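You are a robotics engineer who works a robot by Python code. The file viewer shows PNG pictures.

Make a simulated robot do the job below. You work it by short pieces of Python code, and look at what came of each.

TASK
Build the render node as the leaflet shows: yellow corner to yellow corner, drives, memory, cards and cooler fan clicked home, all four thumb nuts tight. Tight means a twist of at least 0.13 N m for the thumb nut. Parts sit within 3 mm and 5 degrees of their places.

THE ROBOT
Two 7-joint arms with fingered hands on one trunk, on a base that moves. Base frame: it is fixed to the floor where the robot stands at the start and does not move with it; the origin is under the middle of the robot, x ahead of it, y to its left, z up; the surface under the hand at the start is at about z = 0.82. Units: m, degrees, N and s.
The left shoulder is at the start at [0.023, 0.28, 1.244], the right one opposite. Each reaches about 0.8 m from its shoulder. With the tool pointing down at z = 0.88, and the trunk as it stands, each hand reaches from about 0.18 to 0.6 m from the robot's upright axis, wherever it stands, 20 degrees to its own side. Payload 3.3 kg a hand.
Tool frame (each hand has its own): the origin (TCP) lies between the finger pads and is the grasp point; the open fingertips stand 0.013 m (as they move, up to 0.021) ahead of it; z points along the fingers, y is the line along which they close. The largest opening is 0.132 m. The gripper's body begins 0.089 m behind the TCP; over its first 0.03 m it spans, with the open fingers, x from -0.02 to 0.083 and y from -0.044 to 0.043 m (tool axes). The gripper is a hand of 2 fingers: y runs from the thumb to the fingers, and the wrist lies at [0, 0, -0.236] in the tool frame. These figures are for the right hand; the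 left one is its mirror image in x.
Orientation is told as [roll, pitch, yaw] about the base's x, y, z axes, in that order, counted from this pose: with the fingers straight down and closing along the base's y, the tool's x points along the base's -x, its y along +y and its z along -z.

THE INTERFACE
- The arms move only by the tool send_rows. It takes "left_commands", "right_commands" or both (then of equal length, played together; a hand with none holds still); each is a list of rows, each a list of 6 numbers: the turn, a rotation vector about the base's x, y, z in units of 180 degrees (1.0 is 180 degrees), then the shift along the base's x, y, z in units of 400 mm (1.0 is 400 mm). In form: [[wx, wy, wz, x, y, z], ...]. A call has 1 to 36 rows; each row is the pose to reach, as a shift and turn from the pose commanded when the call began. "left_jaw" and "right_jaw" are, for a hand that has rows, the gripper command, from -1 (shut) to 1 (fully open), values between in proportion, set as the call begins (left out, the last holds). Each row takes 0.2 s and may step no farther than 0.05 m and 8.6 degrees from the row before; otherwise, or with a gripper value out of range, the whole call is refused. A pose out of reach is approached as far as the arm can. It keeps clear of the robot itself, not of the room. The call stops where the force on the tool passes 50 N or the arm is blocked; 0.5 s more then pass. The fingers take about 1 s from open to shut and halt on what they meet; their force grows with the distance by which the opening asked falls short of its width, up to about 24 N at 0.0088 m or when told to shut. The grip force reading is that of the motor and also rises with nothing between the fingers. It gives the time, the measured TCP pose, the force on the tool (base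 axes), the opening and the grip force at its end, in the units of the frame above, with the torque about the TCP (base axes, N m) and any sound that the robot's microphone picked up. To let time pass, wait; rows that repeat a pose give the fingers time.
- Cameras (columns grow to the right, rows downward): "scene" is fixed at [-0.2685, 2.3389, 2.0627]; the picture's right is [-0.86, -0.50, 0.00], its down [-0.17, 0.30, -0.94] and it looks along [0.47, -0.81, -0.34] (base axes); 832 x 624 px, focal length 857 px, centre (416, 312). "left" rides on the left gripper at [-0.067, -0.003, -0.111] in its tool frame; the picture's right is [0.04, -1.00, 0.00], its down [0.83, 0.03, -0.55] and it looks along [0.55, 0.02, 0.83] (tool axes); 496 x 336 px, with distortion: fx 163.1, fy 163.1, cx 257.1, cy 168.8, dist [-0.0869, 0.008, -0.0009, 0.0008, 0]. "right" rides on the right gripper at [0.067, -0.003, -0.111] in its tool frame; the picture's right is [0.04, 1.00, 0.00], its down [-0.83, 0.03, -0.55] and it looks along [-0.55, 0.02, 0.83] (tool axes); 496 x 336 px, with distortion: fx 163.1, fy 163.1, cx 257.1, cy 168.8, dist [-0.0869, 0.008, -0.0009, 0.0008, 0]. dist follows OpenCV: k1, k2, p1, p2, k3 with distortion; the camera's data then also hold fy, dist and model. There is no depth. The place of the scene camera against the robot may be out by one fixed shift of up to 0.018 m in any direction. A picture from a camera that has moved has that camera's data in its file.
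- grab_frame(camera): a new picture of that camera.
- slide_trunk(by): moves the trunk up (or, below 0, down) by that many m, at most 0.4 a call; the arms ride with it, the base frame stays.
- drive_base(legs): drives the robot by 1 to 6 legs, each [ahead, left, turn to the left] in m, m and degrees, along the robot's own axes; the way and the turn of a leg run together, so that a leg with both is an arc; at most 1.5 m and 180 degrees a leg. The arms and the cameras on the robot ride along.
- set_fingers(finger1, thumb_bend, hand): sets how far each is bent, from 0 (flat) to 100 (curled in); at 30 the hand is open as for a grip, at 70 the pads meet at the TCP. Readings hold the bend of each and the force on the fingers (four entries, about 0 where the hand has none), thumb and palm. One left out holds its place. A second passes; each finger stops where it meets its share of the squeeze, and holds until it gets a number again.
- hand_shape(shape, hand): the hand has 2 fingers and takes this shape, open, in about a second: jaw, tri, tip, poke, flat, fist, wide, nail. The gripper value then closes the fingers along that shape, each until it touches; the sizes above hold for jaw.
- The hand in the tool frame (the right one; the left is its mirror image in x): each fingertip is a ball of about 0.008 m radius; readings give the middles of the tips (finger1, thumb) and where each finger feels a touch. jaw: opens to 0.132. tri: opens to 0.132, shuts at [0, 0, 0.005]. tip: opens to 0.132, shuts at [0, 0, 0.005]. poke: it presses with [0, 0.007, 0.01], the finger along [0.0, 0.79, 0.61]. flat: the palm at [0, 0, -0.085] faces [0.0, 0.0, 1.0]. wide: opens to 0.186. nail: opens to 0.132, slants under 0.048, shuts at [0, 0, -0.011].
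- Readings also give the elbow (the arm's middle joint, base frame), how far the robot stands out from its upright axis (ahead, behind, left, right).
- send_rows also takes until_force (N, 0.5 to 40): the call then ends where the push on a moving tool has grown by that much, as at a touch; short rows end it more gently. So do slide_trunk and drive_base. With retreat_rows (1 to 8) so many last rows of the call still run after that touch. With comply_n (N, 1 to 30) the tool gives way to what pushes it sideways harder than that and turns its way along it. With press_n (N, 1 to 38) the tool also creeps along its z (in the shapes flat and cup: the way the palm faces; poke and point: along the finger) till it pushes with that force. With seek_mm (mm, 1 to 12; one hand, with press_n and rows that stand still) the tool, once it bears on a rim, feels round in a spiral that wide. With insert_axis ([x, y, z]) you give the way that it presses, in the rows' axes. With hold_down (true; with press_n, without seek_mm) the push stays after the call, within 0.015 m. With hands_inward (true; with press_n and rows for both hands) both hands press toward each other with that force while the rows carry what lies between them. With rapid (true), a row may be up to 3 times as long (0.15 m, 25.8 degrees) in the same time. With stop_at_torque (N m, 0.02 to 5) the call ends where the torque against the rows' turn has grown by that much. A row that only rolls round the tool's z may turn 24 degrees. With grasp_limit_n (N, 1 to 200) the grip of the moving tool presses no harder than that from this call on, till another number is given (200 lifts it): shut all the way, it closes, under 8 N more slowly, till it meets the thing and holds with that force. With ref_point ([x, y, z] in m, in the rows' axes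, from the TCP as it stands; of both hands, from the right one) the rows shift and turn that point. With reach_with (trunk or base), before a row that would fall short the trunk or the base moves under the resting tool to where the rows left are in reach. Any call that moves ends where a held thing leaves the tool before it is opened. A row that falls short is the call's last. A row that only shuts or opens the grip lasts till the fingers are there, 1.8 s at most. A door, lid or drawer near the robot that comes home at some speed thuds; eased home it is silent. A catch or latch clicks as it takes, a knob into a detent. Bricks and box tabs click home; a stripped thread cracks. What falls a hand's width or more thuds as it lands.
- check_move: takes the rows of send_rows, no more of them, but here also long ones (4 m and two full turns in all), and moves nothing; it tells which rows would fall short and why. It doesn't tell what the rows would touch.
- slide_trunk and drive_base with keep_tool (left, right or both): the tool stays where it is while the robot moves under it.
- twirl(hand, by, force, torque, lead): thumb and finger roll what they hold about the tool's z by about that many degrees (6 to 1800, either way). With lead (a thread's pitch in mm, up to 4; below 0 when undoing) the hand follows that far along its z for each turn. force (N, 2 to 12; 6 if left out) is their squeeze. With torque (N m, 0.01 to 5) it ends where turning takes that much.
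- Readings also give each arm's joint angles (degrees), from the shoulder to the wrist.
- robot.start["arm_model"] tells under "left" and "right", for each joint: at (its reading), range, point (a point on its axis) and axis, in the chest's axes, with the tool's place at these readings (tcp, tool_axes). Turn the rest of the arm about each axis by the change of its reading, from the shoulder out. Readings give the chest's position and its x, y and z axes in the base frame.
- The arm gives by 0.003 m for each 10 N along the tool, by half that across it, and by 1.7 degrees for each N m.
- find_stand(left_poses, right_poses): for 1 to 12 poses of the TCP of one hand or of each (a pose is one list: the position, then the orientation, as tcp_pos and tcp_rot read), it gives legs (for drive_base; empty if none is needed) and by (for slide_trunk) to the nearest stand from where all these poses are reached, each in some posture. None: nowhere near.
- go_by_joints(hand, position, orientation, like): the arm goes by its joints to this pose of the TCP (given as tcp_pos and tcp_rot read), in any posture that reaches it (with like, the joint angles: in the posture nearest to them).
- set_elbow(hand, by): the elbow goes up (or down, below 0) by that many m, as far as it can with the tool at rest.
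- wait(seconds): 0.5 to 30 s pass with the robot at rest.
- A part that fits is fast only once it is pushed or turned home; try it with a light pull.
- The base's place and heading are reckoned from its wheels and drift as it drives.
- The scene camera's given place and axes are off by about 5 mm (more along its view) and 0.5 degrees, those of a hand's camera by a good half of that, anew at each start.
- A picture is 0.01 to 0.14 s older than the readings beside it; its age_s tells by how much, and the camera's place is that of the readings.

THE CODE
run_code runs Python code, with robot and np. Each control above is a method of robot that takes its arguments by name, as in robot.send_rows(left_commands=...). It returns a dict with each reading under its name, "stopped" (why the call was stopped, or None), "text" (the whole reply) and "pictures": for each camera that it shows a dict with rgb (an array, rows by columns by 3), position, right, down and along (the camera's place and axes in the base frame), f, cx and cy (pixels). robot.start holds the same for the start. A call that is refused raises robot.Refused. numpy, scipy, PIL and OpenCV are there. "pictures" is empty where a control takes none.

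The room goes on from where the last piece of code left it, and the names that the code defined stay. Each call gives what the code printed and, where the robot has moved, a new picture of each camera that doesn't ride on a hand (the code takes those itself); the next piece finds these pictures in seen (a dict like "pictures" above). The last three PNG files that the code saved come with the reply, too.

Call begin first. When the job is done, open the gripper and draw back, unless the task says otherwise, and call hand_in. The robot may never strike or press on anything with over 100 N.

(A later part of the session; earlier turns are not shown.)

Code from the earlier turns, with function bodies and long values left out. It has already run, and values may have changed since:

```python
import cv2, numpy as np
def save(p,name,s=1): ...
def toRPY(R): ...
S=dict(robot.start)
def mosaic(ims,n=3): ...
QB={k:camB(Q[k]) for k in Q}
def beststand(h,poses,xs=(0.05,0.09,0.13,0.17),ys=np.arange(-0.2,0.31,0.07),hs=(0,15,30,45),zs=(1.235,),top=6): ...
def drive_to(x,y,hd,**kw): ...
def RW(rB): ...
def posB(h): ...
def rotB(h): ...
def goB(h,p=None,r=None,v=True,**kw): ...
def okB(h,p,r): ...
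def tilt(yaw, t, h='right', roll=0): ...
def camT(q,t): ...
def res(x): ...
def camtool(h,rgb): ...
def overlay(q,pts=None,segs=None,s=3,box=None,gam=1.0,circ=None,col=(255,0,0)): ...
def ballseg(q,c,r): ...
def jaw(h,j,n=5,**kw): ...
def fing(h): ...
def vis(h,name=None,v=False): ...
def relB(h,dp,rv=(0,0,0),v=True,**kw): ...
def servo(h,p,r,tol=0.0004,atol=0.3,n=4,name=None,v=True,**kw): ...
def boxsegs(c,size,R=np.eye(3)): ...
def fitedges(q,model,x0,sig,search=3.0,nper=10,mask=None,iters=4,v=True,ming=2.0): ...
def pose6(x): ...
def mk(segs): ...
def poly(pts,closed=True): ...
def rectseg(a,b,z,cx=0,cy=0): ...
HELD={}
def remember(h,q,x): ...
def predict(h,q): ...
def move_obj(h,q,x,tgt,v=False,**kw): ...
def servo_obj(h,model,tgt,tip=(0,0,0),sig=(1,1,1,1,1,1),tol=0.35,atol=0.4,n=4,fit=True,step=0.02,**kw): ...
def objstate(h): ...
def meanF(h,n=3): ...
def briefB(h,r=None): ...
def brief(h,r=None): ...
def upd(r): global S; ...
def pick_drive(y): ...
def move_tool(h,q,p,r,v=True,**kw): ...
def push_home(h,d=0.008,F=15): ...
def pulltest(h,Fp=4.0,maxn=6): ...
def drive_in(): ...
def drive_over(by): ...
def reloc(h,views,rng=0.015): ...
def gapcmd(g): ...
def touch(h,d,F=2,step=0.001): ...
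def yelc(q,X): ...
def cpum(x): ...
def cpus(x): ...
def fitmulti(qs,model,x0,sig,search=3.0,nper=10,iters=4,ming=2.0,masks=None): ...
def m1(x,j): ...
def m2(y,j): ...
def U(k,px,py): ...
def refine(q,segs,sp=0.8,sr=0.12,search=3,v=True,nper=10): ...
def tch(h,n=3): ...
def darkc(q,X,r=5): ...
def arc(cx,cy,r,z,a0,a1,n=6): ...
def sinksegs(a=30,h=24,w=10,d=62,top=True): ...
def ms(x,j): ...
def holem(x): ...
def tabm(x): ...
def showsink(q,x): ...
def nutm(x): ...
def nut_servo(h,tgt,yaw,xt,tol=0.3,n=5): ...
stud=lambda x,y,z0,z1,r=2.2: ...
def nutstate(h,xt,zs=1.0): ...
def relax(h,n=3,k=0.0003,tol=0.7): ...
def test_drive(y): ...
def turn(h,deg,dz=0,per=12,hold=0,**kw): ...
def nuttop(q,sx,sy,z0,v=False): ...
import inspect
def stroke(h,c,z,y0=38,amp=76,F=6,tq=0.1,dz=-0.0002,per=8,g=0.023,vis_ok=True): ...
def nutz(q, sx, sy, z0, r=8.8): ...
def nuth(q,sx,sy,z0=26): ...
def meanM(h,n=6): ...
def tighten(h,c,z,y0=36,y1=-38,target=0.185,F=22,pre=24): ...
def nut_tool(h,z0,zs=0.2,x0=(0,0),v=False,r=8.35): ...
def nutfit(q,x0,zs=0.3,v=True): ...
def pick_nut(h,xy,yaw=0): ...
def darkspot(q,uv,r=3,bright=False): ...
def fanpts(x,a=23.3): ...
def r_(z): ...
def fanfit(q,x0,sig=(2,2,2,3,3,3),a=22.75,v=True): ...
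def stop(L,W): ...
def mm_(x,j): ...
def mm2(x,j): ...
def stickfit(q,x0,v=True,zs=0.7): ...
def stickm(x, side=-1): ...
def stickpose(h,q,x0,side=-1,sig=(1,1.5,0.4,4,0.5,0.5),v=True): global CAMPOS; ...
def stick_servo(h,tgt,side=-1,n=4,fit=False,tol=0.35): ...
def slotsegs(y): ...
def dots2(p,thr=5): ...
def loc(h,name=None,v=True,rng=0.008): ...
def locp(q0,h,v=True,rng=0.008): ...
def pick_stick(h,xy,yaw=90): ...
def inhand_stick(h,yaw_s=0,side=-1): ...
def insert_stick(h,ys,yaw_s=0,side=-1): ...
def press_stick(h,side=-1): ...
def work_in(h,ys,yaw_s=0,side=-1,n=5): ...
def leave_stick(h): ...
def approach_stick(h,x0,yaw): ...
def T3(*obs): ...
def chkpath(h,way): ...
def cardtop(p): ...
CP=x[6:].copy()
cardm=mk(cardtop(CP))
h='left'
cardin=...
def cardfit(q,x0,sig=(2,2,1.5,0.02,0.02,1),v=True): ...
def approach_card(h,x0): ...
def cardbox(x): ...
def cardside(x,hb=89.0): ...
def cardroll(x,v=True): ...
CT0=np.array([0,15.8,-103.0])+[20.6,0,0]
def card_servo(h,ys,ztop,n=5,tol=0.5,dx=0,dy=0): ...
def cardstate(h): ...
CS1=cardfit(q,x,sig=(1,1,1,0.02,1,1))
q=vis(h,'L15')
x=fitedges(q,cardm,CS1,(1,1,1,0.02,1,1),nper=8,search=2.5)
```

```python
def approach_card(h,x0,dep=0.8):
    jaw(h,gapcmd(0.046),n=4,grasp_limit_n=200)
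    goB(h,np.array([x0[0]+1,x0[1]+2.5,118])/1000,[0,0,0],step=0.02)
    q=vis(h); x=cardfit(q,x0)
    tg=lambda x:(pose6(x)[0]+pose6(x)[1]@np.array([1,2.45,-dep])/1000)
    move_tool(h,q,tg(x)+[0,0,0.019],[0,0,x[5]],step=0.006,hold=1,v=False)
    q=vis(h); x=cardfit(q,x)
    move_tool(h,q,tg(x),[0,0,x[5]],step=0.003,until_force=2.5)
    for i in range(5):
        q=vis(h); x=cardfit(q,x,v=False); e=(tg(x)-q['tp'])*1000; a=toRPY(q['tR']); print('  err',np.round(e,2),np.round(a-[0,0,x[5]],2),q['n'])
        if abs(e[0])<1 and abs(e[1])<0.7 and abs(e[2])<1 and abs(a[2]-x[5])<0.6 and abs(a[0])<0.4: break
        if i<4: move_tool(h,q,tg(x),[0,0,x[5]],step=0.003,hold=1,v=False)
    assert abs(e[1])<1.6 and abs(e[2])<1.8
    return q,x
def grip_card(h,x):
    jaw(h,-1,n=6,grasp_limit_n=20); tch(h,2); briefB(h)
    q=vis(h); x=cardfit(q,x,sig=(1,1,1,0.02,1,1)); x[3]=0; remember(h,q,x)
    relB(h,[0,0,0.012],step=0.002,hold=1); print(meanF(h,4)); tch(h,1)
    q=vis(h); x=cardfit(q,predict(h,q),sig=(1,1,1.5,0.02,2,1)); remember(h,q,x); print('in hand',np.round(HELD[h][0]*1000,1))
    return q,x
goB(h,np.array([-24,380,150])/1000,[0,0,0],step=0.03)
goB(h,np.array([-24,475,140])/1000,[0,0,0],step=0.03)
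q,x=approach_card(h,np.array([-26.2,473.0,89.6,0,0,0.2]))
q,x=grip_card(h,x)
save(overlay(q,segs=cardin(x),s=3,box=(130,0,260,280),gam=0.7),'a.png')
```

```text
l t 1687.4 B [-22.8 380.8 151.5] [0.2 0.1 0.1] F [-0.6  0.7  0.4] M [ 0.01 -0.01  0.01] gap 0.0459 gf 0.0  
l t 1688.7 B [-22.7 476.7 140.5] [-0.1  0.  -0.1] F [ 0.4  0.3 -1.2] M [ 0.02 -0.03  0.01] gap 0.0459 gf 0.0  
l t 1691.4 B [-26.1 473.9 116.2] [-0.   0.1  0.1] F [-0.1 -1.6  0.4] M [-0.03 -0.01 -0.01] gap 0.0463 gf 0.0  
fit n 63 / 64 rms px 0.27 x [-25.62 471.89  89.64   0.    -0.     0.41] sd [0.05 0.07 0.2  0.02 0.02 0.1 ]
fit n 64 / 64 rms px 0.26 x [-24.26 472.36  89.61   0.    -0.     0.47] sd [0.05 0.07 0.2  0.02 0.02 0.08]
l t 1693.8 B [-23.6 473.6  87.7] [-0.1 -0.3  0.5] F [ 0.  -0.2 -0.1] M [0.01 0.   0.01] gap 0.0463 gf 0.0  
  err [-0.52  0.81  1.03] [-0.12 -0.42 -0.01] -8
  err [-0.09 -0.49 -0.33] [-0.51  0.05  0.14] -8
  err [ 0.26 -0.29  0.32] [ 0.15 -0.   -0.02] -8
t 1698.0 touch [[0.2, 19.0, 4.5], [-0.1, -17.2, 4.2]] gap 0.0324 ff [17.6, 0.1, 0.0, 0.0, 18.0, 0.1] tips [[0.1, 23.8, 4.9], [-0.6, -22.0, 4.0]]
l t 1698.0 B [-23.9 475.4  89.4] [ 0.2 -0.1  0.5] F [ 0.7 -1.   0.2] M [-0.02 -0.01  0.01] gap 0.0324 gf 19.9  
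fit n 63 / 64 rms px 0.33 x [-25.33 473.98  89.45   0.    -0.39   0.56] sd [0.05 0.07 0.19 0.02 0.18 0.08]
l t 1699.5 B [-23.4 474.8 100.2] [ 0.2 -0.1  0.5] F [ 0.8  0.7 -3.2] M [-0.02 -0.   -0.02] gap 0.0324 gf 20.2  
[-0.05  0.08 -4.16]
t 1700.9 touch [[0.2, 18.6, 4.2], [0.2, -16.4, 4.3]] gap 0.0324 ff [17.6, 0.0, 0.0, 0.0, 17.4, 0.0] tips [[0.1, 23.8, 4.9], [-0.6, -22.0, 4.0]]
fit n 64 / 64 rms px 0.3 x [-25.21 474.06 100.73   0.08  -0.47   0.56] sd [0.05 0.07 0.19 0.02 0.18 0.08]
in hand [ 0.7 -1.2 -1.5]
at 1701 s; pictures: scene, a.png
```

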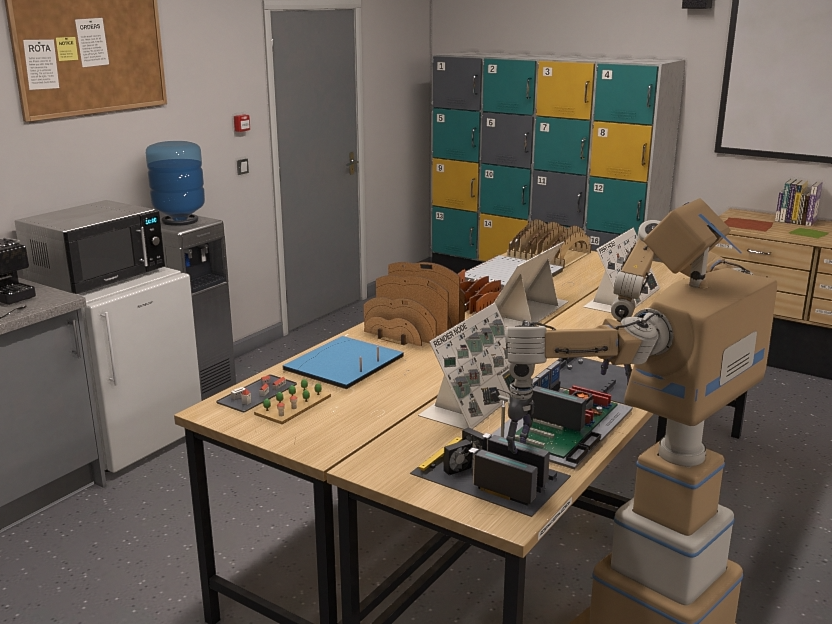

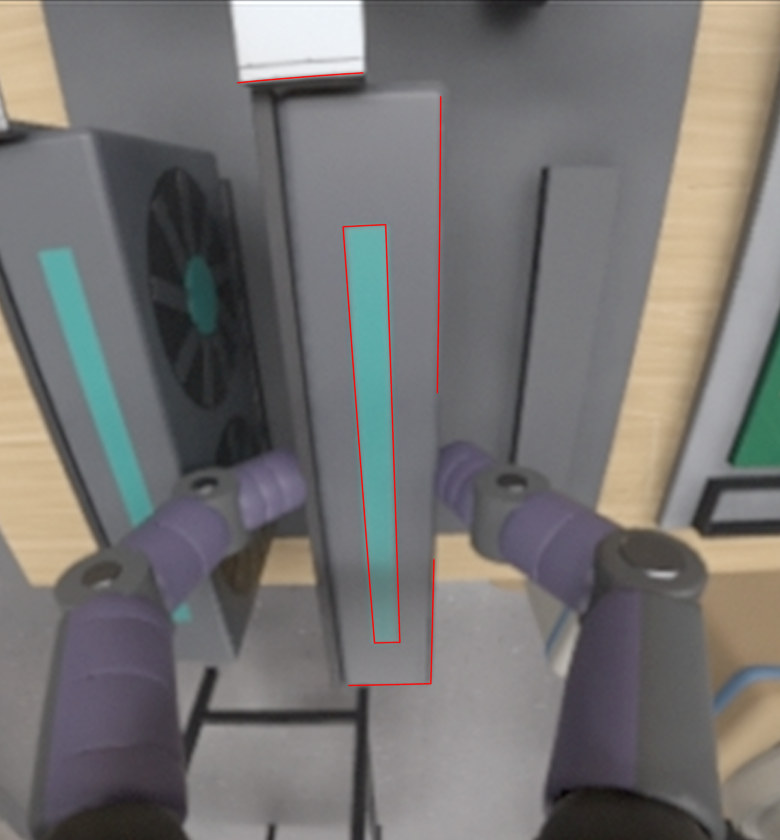

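```python
def card_in(h,ys):
    q,x=card_servo(h,ys,130,n=1,dy=-0.3)
    q,x=card_servo(h,ys,116,n=5,tol=0.6,dy=-0.3)
    for k in range(4):
        relB(h,[0,0,-0.014],step=0.0007,until_force=3.5)
        q,x=cardstate(h); remember(h,q,x)
        if x[2]<106 or S.get('heard'): return q,x
        c,R=pose6(x); b=(c+R@CT0/1000)*1000; e=np.array([39.6-b[0],ys-0.3-b[1],0]); print('  connector',np.round(b,1))
        relB(h,np.clip(e,-2,2)/1000+[0,0,0.0003],step=0.001,hold=1,v=False)
    return q,x
def card_press(h):
    for F in (6,9,12):
        r=relB(h,[0,0,-0.006],step=0.0006,until_force=F)
        q,x=cardstate(h)
        if r.get('heard'): return x
goB(h,np.array([-24,475,135])/1000,[0,0,0],step=0.01)
goB(h,np.array([-24,215,135])/1000,[0,0,0],step=0.015); tch(h,1)
goB(h,np.array([15,202,135])/1000,[0,0,0],step=0.008,until_force=3)
q,x=card_in(h,215.0)
save(q,'a.png',2)
```

```text
l t 1702.2 B [-24.6 473.7 134.5] [ 0.  -0.1 -0.1] F [ 0.4 -0.1 -3.5] M [-0.03  0.02 -0.01] gap 0.0324 gf 19.4  
l t 1706.7 B [-24.5 214.6 134.6] [ 0.1  0.  -0.1] F [ 0.1 -0.7 -4.1] M [ 0.02  0.   -0.01] gap 0.0324 gf 20.4  
t 1707.2 touch [[-0.2, 18.5, 4.4], [1.0, -16.8, 3.6]] gap 0.0324 ff [17.7, 0.1, 0.0, 0.0, 17.6, 0.0] tips [[0.1, 23.8, 4.9], [-0.6, -22.0, 4.0]]
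l t 1709.3 B [ 15.1 202.6 135.2] [ 0.1  0.  -0.1] F [-0.5  0.8 -4.6] M [0.   0.   0.02] gap 0.0323 gf 20.3  
 n 14 tip err [ 3.89 -3.44 -8.55] ang [-0.13  0.54  0.46]
 n 15 tip err [ 1.7  -0.67  1.55] ang [ 0.12 -0.71 -0.08]
 n 15 tip err [  1.68  -0.69 -12.44] ang [ 0.12 -0.7  -0.11]
 n 14 tip err [ 0.16 -0.05 -0.83] ang [-0.19  0.28 -0.08]
l t 1715.4 B [ 19.8 199.4 102.9] [0.1 0.3 0.6] F [ 0.3 -0.3 -2.4] M [0.01 0.01 0.01] gap 0.0322 gf 20.4  
  card [ 18.69 199.05 105.2    0.1   -0.76   0.16] n 14 F [ 0.94 -0.26 -1.58] M [ 0.021 -0.021 -0.008]
at 1717 s; pictures: scene, a.png
```

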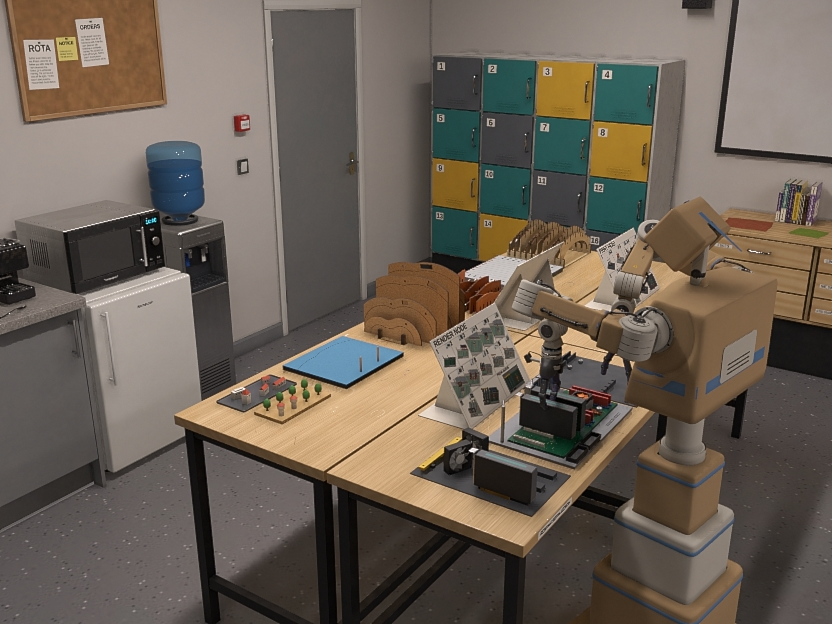

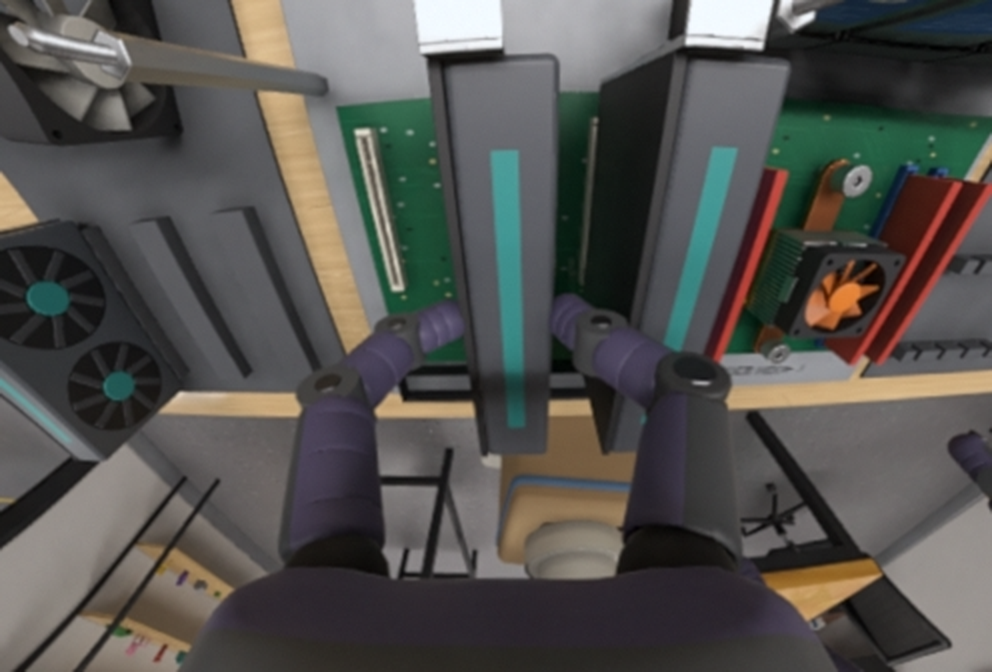

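```python
xs=card_press(h)
if xs is not None:
    jaw(h,gapcmd(0.040),n=4); briefB(h); fing(h)
    q=vis(h); CS2=cardfit(q,xs,sig=(1,1,1,0.02,1,1))
    relB(h,[0,0,0.025],step=0.004,until_force=3)
    relB(h,[-0.02,0.0,0.02],step=0.015)
```

```text
*** heard: snap at 1719.0
l t 1719.0 B [ 20.6 199.5 103.7] [0.2 0.3 0.5] F [ 2.9  1.1 -1.9] M [-0.03 -0.02  0.  ] gap 0.0326 gf 20.5 STOP stopped in row 6 (left hand): the force on the tool changed by as much as was asked; the commanded pose now li HEARD snap
  card [ 19.66 197.2  104.04   0.15  -0.75  -0.04] n -13 F [ 1.52  0.01 -1.71] M [-0.018  0.004 -0.   ]
l t 1722.2 B [ 20.1 197.9 102.1] [0.3 0.3 0.5] F [-0.4  0.3  0.5] M [ 0.03 -0.02  0.03] gap 0.0391 gf 0.0  
1722.2 jaw gap 0.0391 gf 0.0 tips [[0.0, 27.1, 4.7], [-0.1, -27.6, 4.8]] bend [58.0, 58.0] ff [0.1, 0.1, 0.0, 0.0, 0.0, 0.0] {}
fit n 63 / 64 rms px 0.41 x [ 20.27 196.76 105.19   0.15  -0.73   0.05] sd [0.05 0.1  0.2  0.02 0.18 0.11]
l t 1724.0 B [ 20.8 198.4 127.3] [0.2 0.3 0.5] F [1.  0.1 0.4] M [-0.01  0.01  0.01] gap 0.0391 gf 0.1  
l t 1724.9 B [  0.1 198.1 147.2] [0.  0.  0.5] F [0.5 0.4 0.3] M [-0.03 -0.    0.  ] gap 0.0391 gf 0.0
at 1725 s; pictures: scene
```

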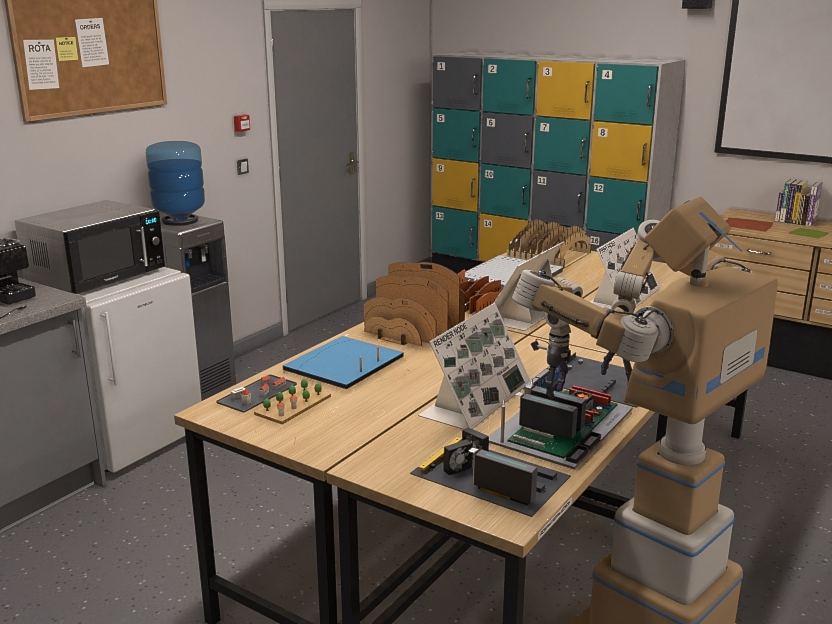

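```python
src=inspect.getsource(locp).replace("if n>=5 and n>=0.3*len(uv): q=q1","if n>=10 or (n>=5 and n>=0.3*len(uv)): q=q1")
exec(src)
goB(h,np.array([30,262,150])/1000,[0,0,0],step=0.02)
qa=vis(h,'L16',v=True)
goB(h,np.array([20,240,135])/1000,[0,0,0],step=0.02)
qb=vis(h,'L17',v=True)
cardlm=mk(rectseg(CP[0],CP[1],0)+poly([(CP[4],CP[6],CP[8]),(CP[5],CP[6],CP[8]),(CP[5],CP[7],CP[8]),(CP[4],CP[7],CP[8])]))
CS2=fitmulti([qa,qb],lambda x,j:cardlm(x),[19,197.7,104.4,0.3,0,0],[1,1,1,0.02,0.5,0.5],nper=8,search=2.5)
CS1=fitmulti([qa,qb,QB['L15']],lambda x,j:cardlm(x),[19,132.7,104.4,0.3,0,0],[1,1,1,0.02,0.5,0.5],nper=8,search=2.5)
save(overlay(qa,segs=cardlm(CS2)+cardlm(CS1),s=2.5),'a.png')
goB(h,np.array([-20,380,150])/1000,[0,0,0],step=0.03)
print(chkpath(h,[([-25,550,130],0),([-25,550,88],0),([-25,550,135],0)]))
```

```text
l t 1726.2 B [ 30.9 263.1 148. ] [-0.2  0.2 -0. ] F [-0.1 -0.1  0.4] M [-0.01 -0.02 -0.03] gap 0.0393 gf 0.1  
pnp n 7 / 37 rms 0.21 dC mm [-0.32  0.04 -0.03] drot [-0.06  0.01 -0.05]
l t 1727.0 B [ 20.2 237.9 135.9] [ 0.3 -0.1 -0. ] F [ 0.2 -0.3  0.4] M [ 0.01 -0.02  0.  ] gap 0.0393 gf 0.0  
pnp n 11 / 48 rms 0.227 dC mm [-0.76  0.25  0.04] drot [-0.08  0.01 -0.05]
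fit n [57, 52] rms px 0.28 x [ 19.22 196.92 103.14   0.3    0.7    0.12] sd [0.05 0.11 0.17 0.02 0.17 0.08]
fit n [55, 59, 41] rms px 0.29 x [ 19.05 133.21 105.54   0.3    1.26  -1.  ] sd [0.04 0.11 0.16 0.02 0.16 0.12]
l t 1728.6 B [-19.6 379.7 150.7] [ 0.2 -0.1 -0.1] F [ 0.9 -0.9 -0.8] M [0.03 0.   0.02] gap 0.0393 gf 0.1  
6 every row is in reach
left fingertips at the last pose, as now bent (base frame): [[0.509, 0.538, 0.971], [0.505, 0.482, 0.971]]
True
at 1729 s; pictures: scene, a.png
```

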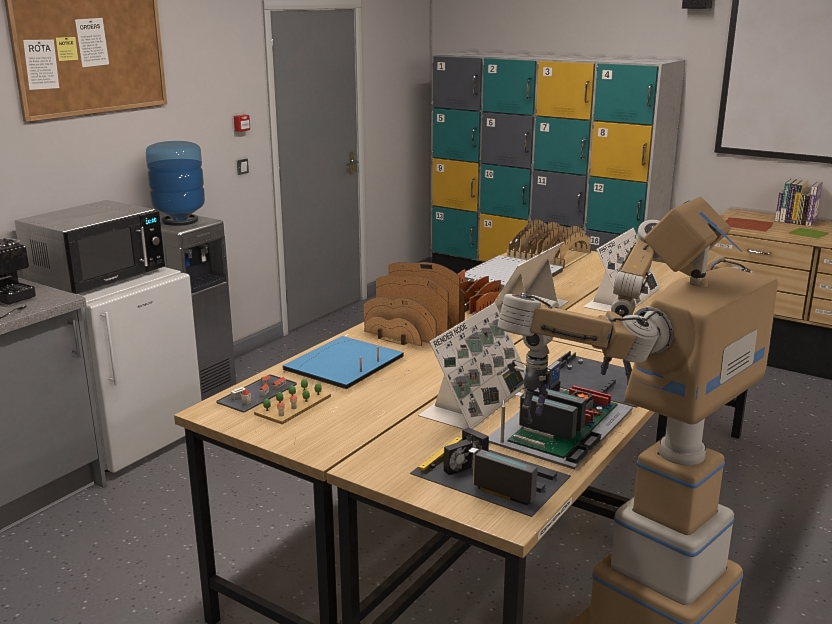

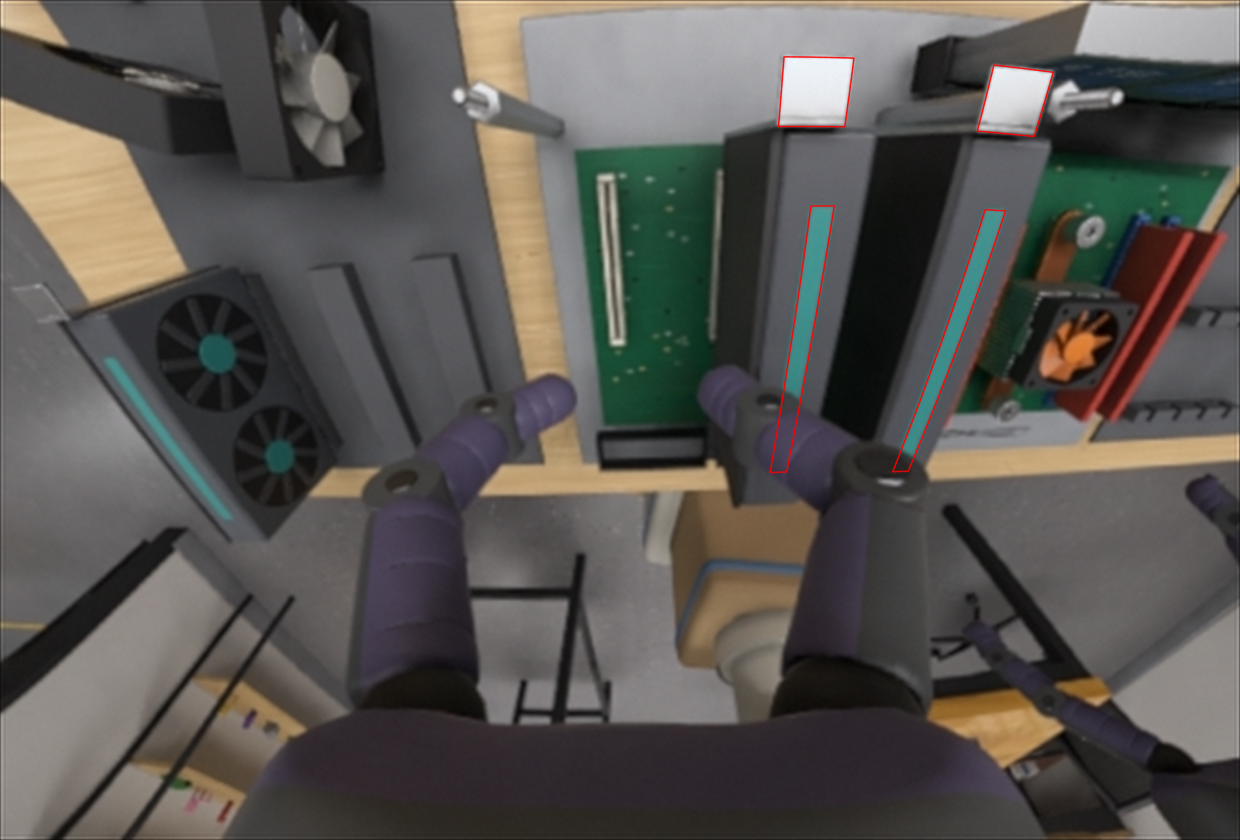

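```python
goB(h,np.array([-25,550,130])/1000,[0,0,0],step=0.03)
q,x=approach_card(h,np.array([-26.2,548.0,89.6,0,0,0.3]))
q,x=grip_card(h,x)
save(overlay(q,segs=cardin(x),s=3,box=(130,0,260,280),gam=0.7),'a.png')
```

```text
l t 1730.5 B [-28.4 551.2 127.6] [-0.3  0.2 -0. ] F [ 0.7  0.7 -0.1] M [-0.01  0.02 -0.02] gap 0.0393 gf 0.1  
l t 1732.9 B [-24.9 550.7 118.2] [-0.1 -0.1  0.1] F [ 0.  -0.1  0.4] M [0.01 0.02 0.01] gap 0.0457 gf 0.2  
fit n 64 / 64 rms px 0.28 x [-25.3  548.74  90.05   0.    -0.     0.48] sd [0.05 0.08 0.22 0.02 0.02 0.09]
fit n 62 / 64 rms px 0.25 x [-25.63 547.02  90.34  -0.    -0.     0.54] sd [0.05 0.07 0.18 0.02 0.02 0.09]
l t 1735.7 B [-22.9 551.6  90.7] [-0.2  0.2  0.5] F [-0.   0.4  0. ] M [-0.02  0.02  0.  ] gap 0.0457 gf 0.0  
  err [-0.82 -0.57 -0.25] [-0.11  0.23  0.04] 0
t 1738.6 touch [[-0.6, 17.8, 5.0], [0.3, -17.6, 3.7]] gap 0.0311 ff [18.2, 0.0, 0.1, 0.0, 18.6, 0.0] tips [[-0.2, 22.6, 4.9], [-0.4, -22.3, 3.7]]
l t 1738.6 B [-22.9 548.9  88.3] [-0.2  0.2  0.5] F [ 1.2 -1.3  1.2] M [-0.01 -0.   -0.02] gap 0.0311 gf 20.5  
fit n 56 / 64 rms px 0.41 x [-27.25 547.35  87.07  -0.    -0.62   0.6 ] sd [0.12 0.08 0.49 0.02 0.44 0.1 ]
l t 1740.1 B [-22.8 549.3  99.7] [-0.2  0.2  0.5] F [-0.2 -0.  -3.8] M [-0.02  0.04 -0.02] gap 0.0311 gf 20.0  
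[ 0.02  0.05 -4.12]
t 1741.5 touch [[-0.5, 18.3, 5.1], [0.4, -18.5, 3.4]] gap 0.0311 ff [18.5, 0.1, 0.0, 0.0, 18.4, 0.1] tips [[-0.2, 22.6, 4.9], [-0.4, -22.3, 3.7]]
fit n 56 / 64 rms px 0.38 x [-27.84 547.54  98.37   0.03  -1.04   0.74] sd [0.12 0.08 0.49 0.02 0.44 0.1 ]
in hand [ 4.5 -2.3  0.3]
at 1742 s; pictures: scene, a.png
```

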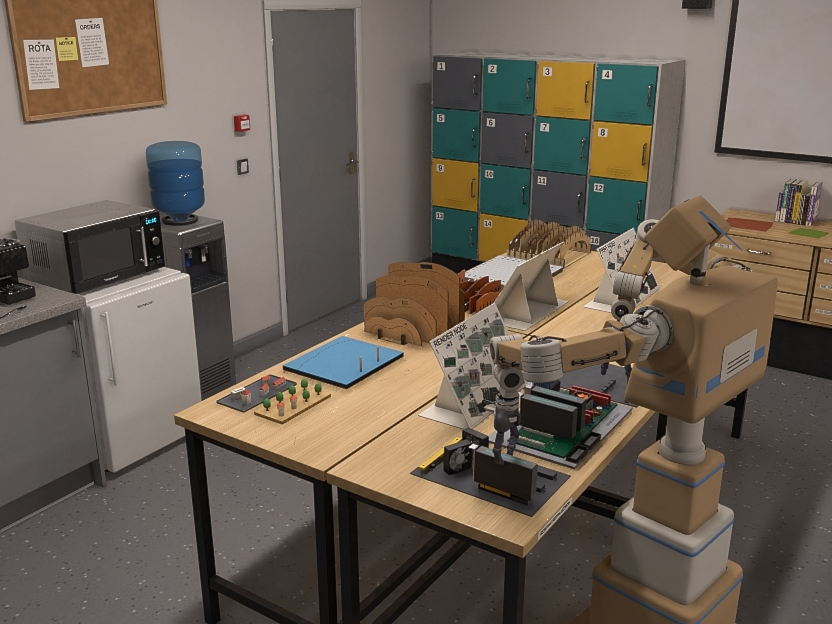

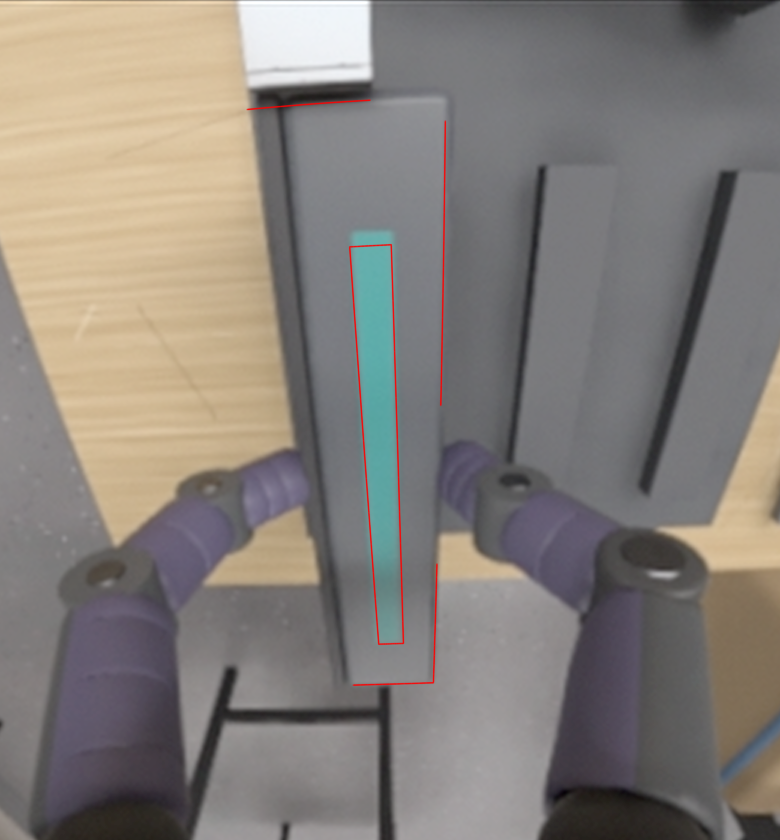

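```python
q=vis(h); x0=np.r_[(q['tp']+q['tR']@np.array([1.7,-2.3,-1.2])/1000)*1000,0.03,-0.4,0.6]
x=cardfit(q,x0,sig=(1,1,1.5,0.02,1,1)); x=cardfit(q,x,sig=(1,1,1.5,0.02,1,1)); remember(h,q,x); print('in hand',np.round(HELD[h][0]*1000,1))
save(overlay(q,segs=cardin(x),s=3,box=(130,0,260,280),gam=0.7),'a.png')
LMS=[]
for c in ([19.0,132.7,104.4,0.3,0,0],[19.3,197.6,104.4,0.3,0,0]):
    LMS+=mk([((0,-CP[1],0),(CP[0],-CP[1],0)),((0,CP[1],0),(CP[0],CP[1],0)),((CP[0],-CP[1],0),(CP[0],CP[1],0)),((CP[4],CP[6],CP[8]),(CP[4],CP[7],CP[8]))])(c)
goB(h,np.array([-24,550,135])/1000,[0,0,0],step=0.01)
goB(h,np.array([-24,275,135])/1000,[0,0,0],step=0.015); tch(h,1)
goB(h,np.array([15,267,135])/1000,[0,0,0],step=0.008,until_force=3)
q=vis(h,v=True); q2=refine(q,LMS,sp=1.0,sr=0.1); print(q['tp'],q2['tp'],posB(h))
save(overlay(q,segs=LMS+cardin(predict(h,q)),s=2.5),'b.png')
```

```text
fit n 64 / 64 rms px 0.3 x [-25.06 547.63 100.13   0.03  -0.79   0.68] sd [0.05 0.07 0.21 0.02 0.18 0.09]
fit n 64 / 64 rms px 0.3 x [-25.06 547.63 100.14   0.03  -0.81   0.68] sd [0.05 0.07 0.21 0.02 0.18 0.09]
in hand [ 1.8 -2.2 -1.5]
l t 1742.7 B [-25.2 550.9 136.8] [ 0.3  0.1 -0. ] F [ 0.2  0.6 -3.9] M [ 0.01 -0.01  0.04] gap 0.0311 gf 19.9  
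l t 1746.9 B [-23.2 273.4 135.5] [-0.1  0.4  0.1] F [ 0.6  0.3 -4.1] M [-0.01 -0.01  0.  ] gap 0.0309 gf 20.2  
t 1747.4 touch [[0.1, 18.6, 5.3], [-0.1, -18.1, 3.9]] gap 0.0309 ff [18.5, 0.0, 0.0, 0.0, 18.5, 0.0] tips [[-0.2, 22.6, 4.9], [-0.4, -22.3, 3.7]]
l t 1749.3 B [ 15.5 268.6 133.6] [-0.  -0.6 -0. ] F [ 0.3 -0.2 -4.9] M [ 0.   -0.01 -0.04] gap 0.0309 gf 19.9  
pnp n 8 / 16 rms 0.213 dC mm [-0.41 -0.71  0.11] drot [-0.05  0.04 -0.04]
fit n 80 / 80 rms px 0.17 x [-0.25 -1.26 -0.27 -0.09 -0.16  0.22] sd [0.29 0.47 0.42 0.13 0.13 0.12]
[0.0132 0.2686 0.134 ] [0.0143 0.2691 0.1336] [0.0155 0.2686 0.1336]
at 1749 s; pictures: scene, a.png, b.png
```

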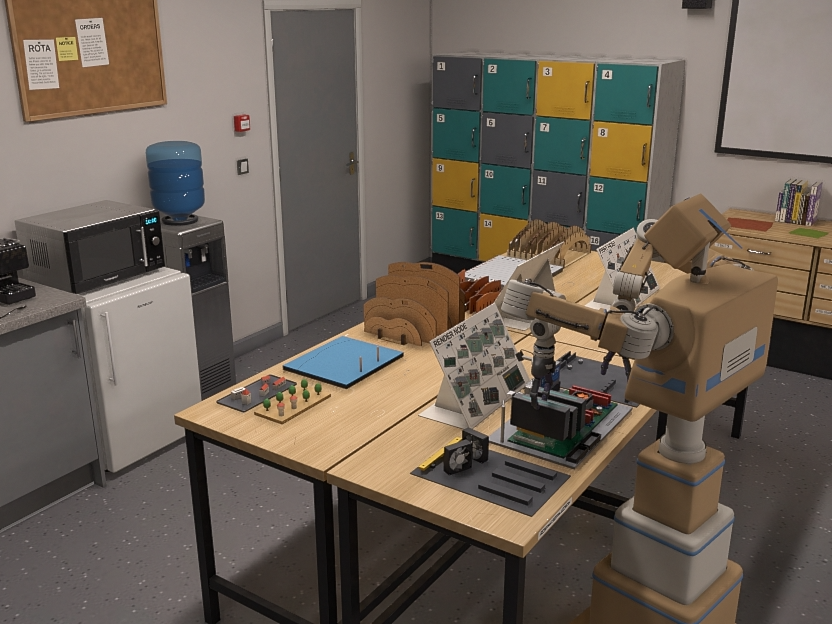

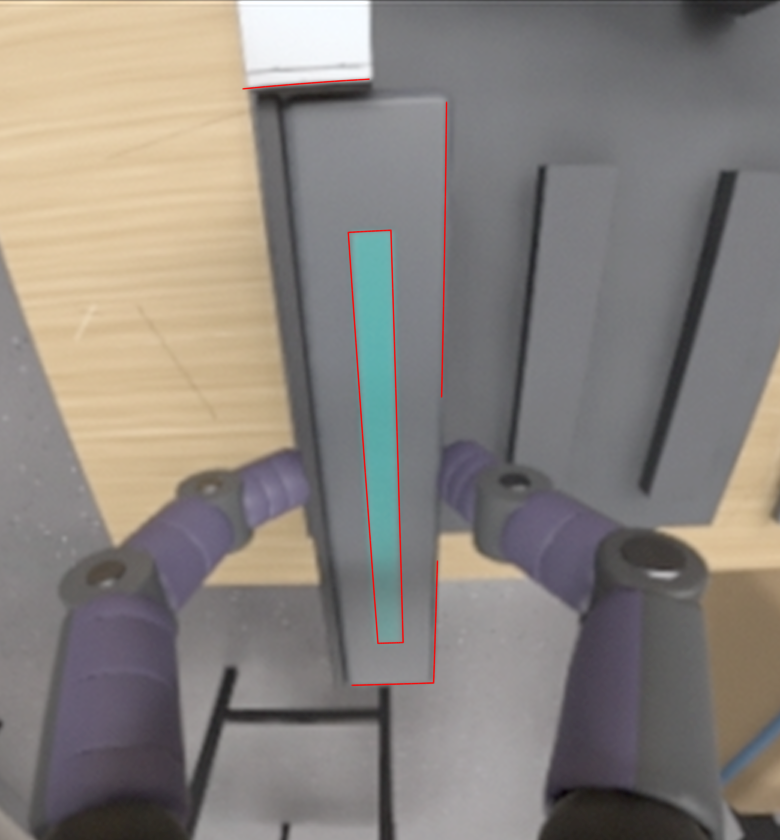

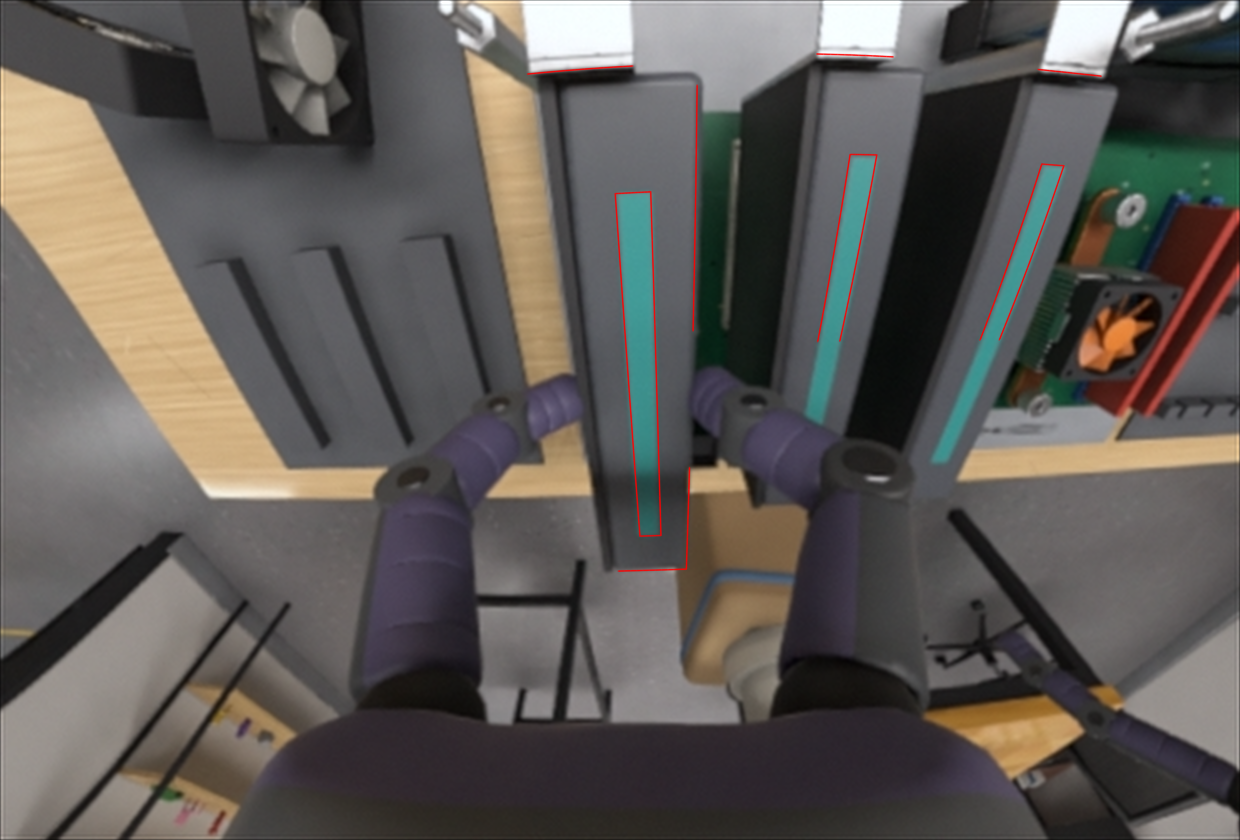

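```python
vis0=vis
def visL(h,name=None,v=False):
    q=vis0(h,name,v)
    if h=='left':
        n=q['n']; q=refine(q,LMS,sp=0.9,sr=0.08,v=False); q['n']=n
    return q
vis=visL
try:
    q,x=card_in(h,280.0)
finally:
    vis=vis0
save(q,'a.png',2)
```

```text
n 7 tip err [ 2.9  -3.09 -5.82] ang [-0.21  1.89  0.67]
 n 7 tip err [-1.23  0.02 -0.37] ang [-0.22  0.67  0.31]
 n 7 tip err [ -1.09   0.03 -14.33] ang [-0.2   0.6   0.29]
 n -4 tip err [-0.13  0.62 -0.36] ang [ 0.15 -0.07  0.32]
 n 5 tip err [ 0.8  -0.25  1.47] ang [ 0.19 -0.33  0.26]
 n 6 tip err [-0.33 -0.09  0.6 ] ang [ 0.22 -0.3   0.32]
l t 1756.7 B [ 22.6 265.4 103.4] [-0.5  1.9  0.5] F [-0.1 -0.3 -3.1] M [0.04 0.   0.  ] gap 0.0309 gf 20.1 STOP stopped in row 20 (left hand): the force on the tool changed by as much as was asked; the commanded pose now l 
  card [ 20.19 263.12 103.84  -0.21  -0.32  -0.2 ] n -3 F [-0.4  -0.07 -3.43] M [ 0.019 -0.029  0.005]
at 1759 s; pictures: scene, a.png
```

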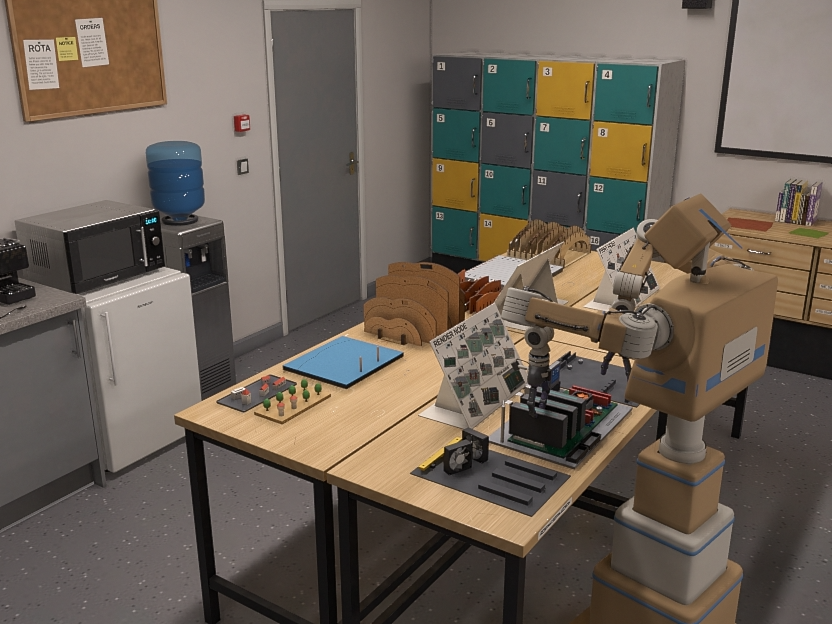

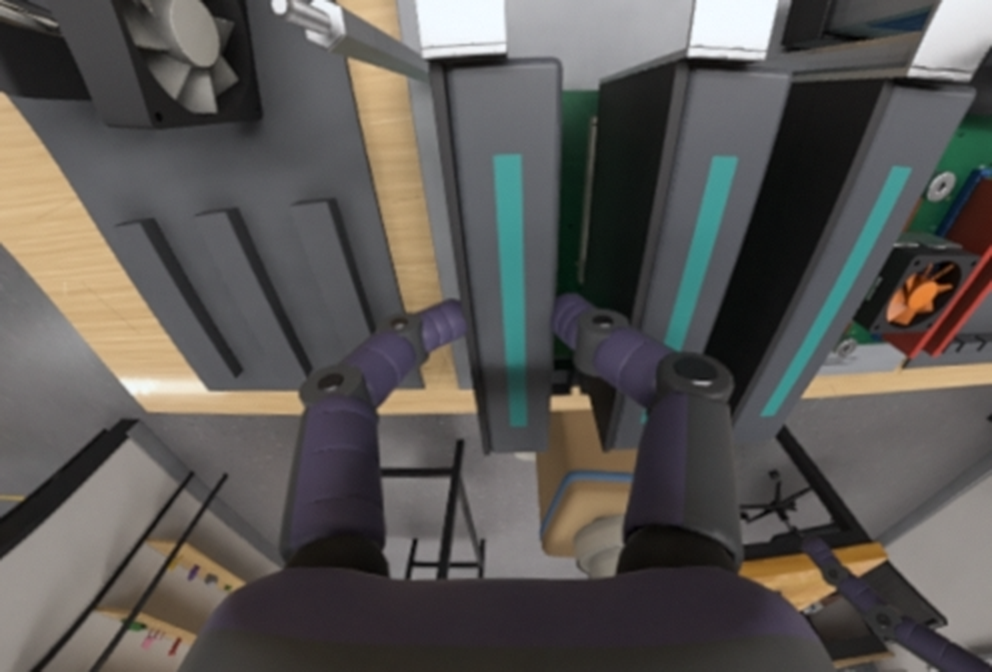

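```python
vis=visL
try:
    xs=card_press(h)
    if xs is not None:
        jaw(h,gapcmd(0.040),n=4); briefB(h); fing(h)
        q=vis(h); CS3=cardfit(q,xs,sig=(1,1,1,0.02,1,1))
        relB(h,[0,0,0.025],step=0.004,until_force=3)
        relB(h,[-0.0,0.0,0.04],step=0.015)
finally:
    vis=vis0
```

```text
l t 1760.4 B [ 21.8 266.1 102.6] [-0.5  1.9  0.5] F [ 1.  -0.4 -1.3] M [ 0.02 -0.03  0.  ] gap 0.031 gf 19.6 STOP stopped in row 7 (left hand): the force on the tool changed by as much as was asked; the commanded pose now li 
  card [ 19.47 262.74 103.79  -0.17  -0.42  -0.29] n -2 F [ 0.69  0.11 -1.93] M [ 0.04   0.    -0.018]
   *** heard: snap at 1764.6
l t 1764.6 B [ 22.  266.1 102.9] [-0.6  2.   0.5] F [-1.5 -2.3 -2.8] M [-0.01  0.01 -0.02] gap 0.0311 gf 19.9 STOP stopped in row 9 (left hand): the force on the tool changed by as much as was asked; the commanded pose now li HEARD snap
  card [ 19.46 262.54 104.19  -0.18  -0.46  -0.34] n -3 F [-1.75 -3.11 -1.61] M [-0.006 -0.015 -0.02 ]
l t 1769.0 B [ 23.3 266.6 104.6] [-0.6  2.   0.5] F [0.5 0.2 0.2] M [ 0.   -0.03 -0.01] gap 0.0389 gf 0.0  
1769.0 jaw gap 0.0389 gf 0.0 tips [[0.4, 28.5, 4.7], [-0.6, -27.5, 5.4]] bend [58.0, 59.0] ff [0.0, 0.1, 0.0, 0.0, 0.0, 0.0] {}
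fit n 63 / 64 rms px 0.38 x [ 19.44 262.49 104.17  -0.19  -0.38  -0.34] sd [0.05 0.09 0.22 0.02 0.19 0.11]
l t 1770.7 B [ 22.8 265.5 127. ] [-0.5  1.9  0.5] F [ 0.4 -0.8 -0.2] M [ 0.   -0.01  0.01] gap 0.0393 gf 0.0  
l t 1771.8 B [ 21.2 264.1 169.3] [-0.5  1.9  0.5] F [0.2 0.4 0.2] M [-0.04 -0.05  0.03] gap 0.0393 gf 0.1
at 1772 s; pictures: scene
```

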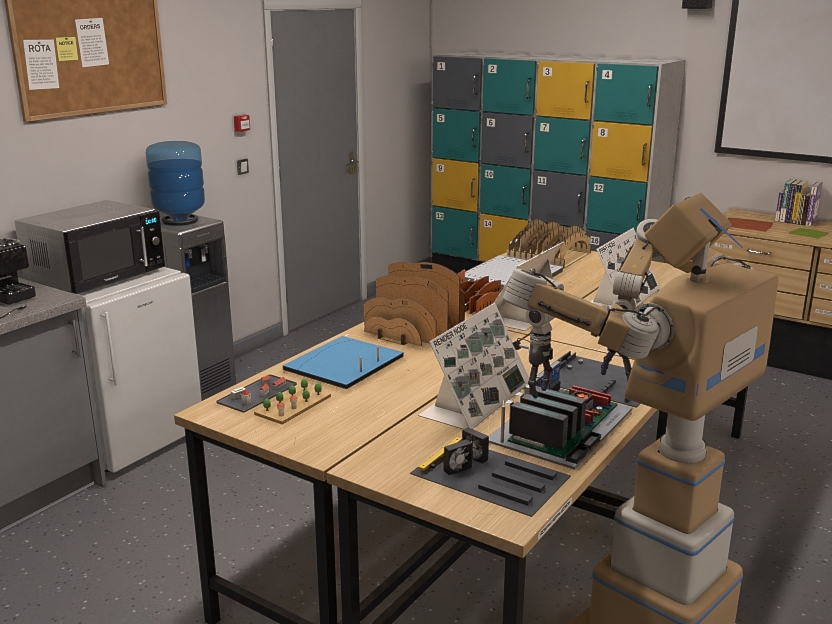

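```python
jaw(h,1,n=5)
CARDS=[[19.0,132.7,104.4,0.3,0,0],[19.3,197.6,104.4,0.3,0,0],[19.4,262.5,104.3,0.3,0,-0.2]]
V=[('P1',[60,215,165],[0,0,0]),('P2',[100,215,165],[0,0,0]),('P3',[100,250,165],[0,0,80]),('P4',[100,330,165],[0,0,30]),('F1',[130,460,130],[0,0,0]),('F2',[190,470,110],[0,0,0]),('F3',[190,470,110],[0,0,80]),('F4',[170,520,110],[0,0,90])]
for k,p,r in V:
    if not okB(h,np.array(p)/1000,r): continue
    if k=='F1': goB(h,np.array([110,400,165])/1000,r,step=0.03,v=False)
    goB(h,np.array(p)/1000,r,step=0.03,v=False)
    q=vis(h,k); print(k,q['n'],np.round(q['tp']*1000,1),np.round(posB(h)*1000,1),S['stopped'])
save(mosaic([QB[k]['rgb'] for k in ['P1','P2','P3','P4'] if k in QB],2),'a.png',2)
save(mosaic([QB[k]['rgb'] for k in ['F1','F2','F3','F4'] if k in QB],2),'b.png',2)
```

```text
P1 10 [ 59.  216.2 163.8] [ 59.7 216.  165.4] None
P2 14 [ 98.3 216.9 163.7] [ 99.3 216.  162.9] None
P3 0 [100.8 249.3 164. ] [100.9 249.1 164.7] None
P4 0 [ 97.5 331.  165.7] [ 98.4 331.  165.2] None
F1 0 [130.5 460.6 128.9] [131.4 460.  129.8] None
F2 0 [190.  472.1 107.4] [191.5 470.6 108. ] None
F3 0 [186.7 468.8 111.5] [188.2 467.7 111.7] None
F4 0 [167.7 520.  111.3] [168.3 520.9 110.6] None
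at 1789 s; pictures: scene, a.png, b.png
```

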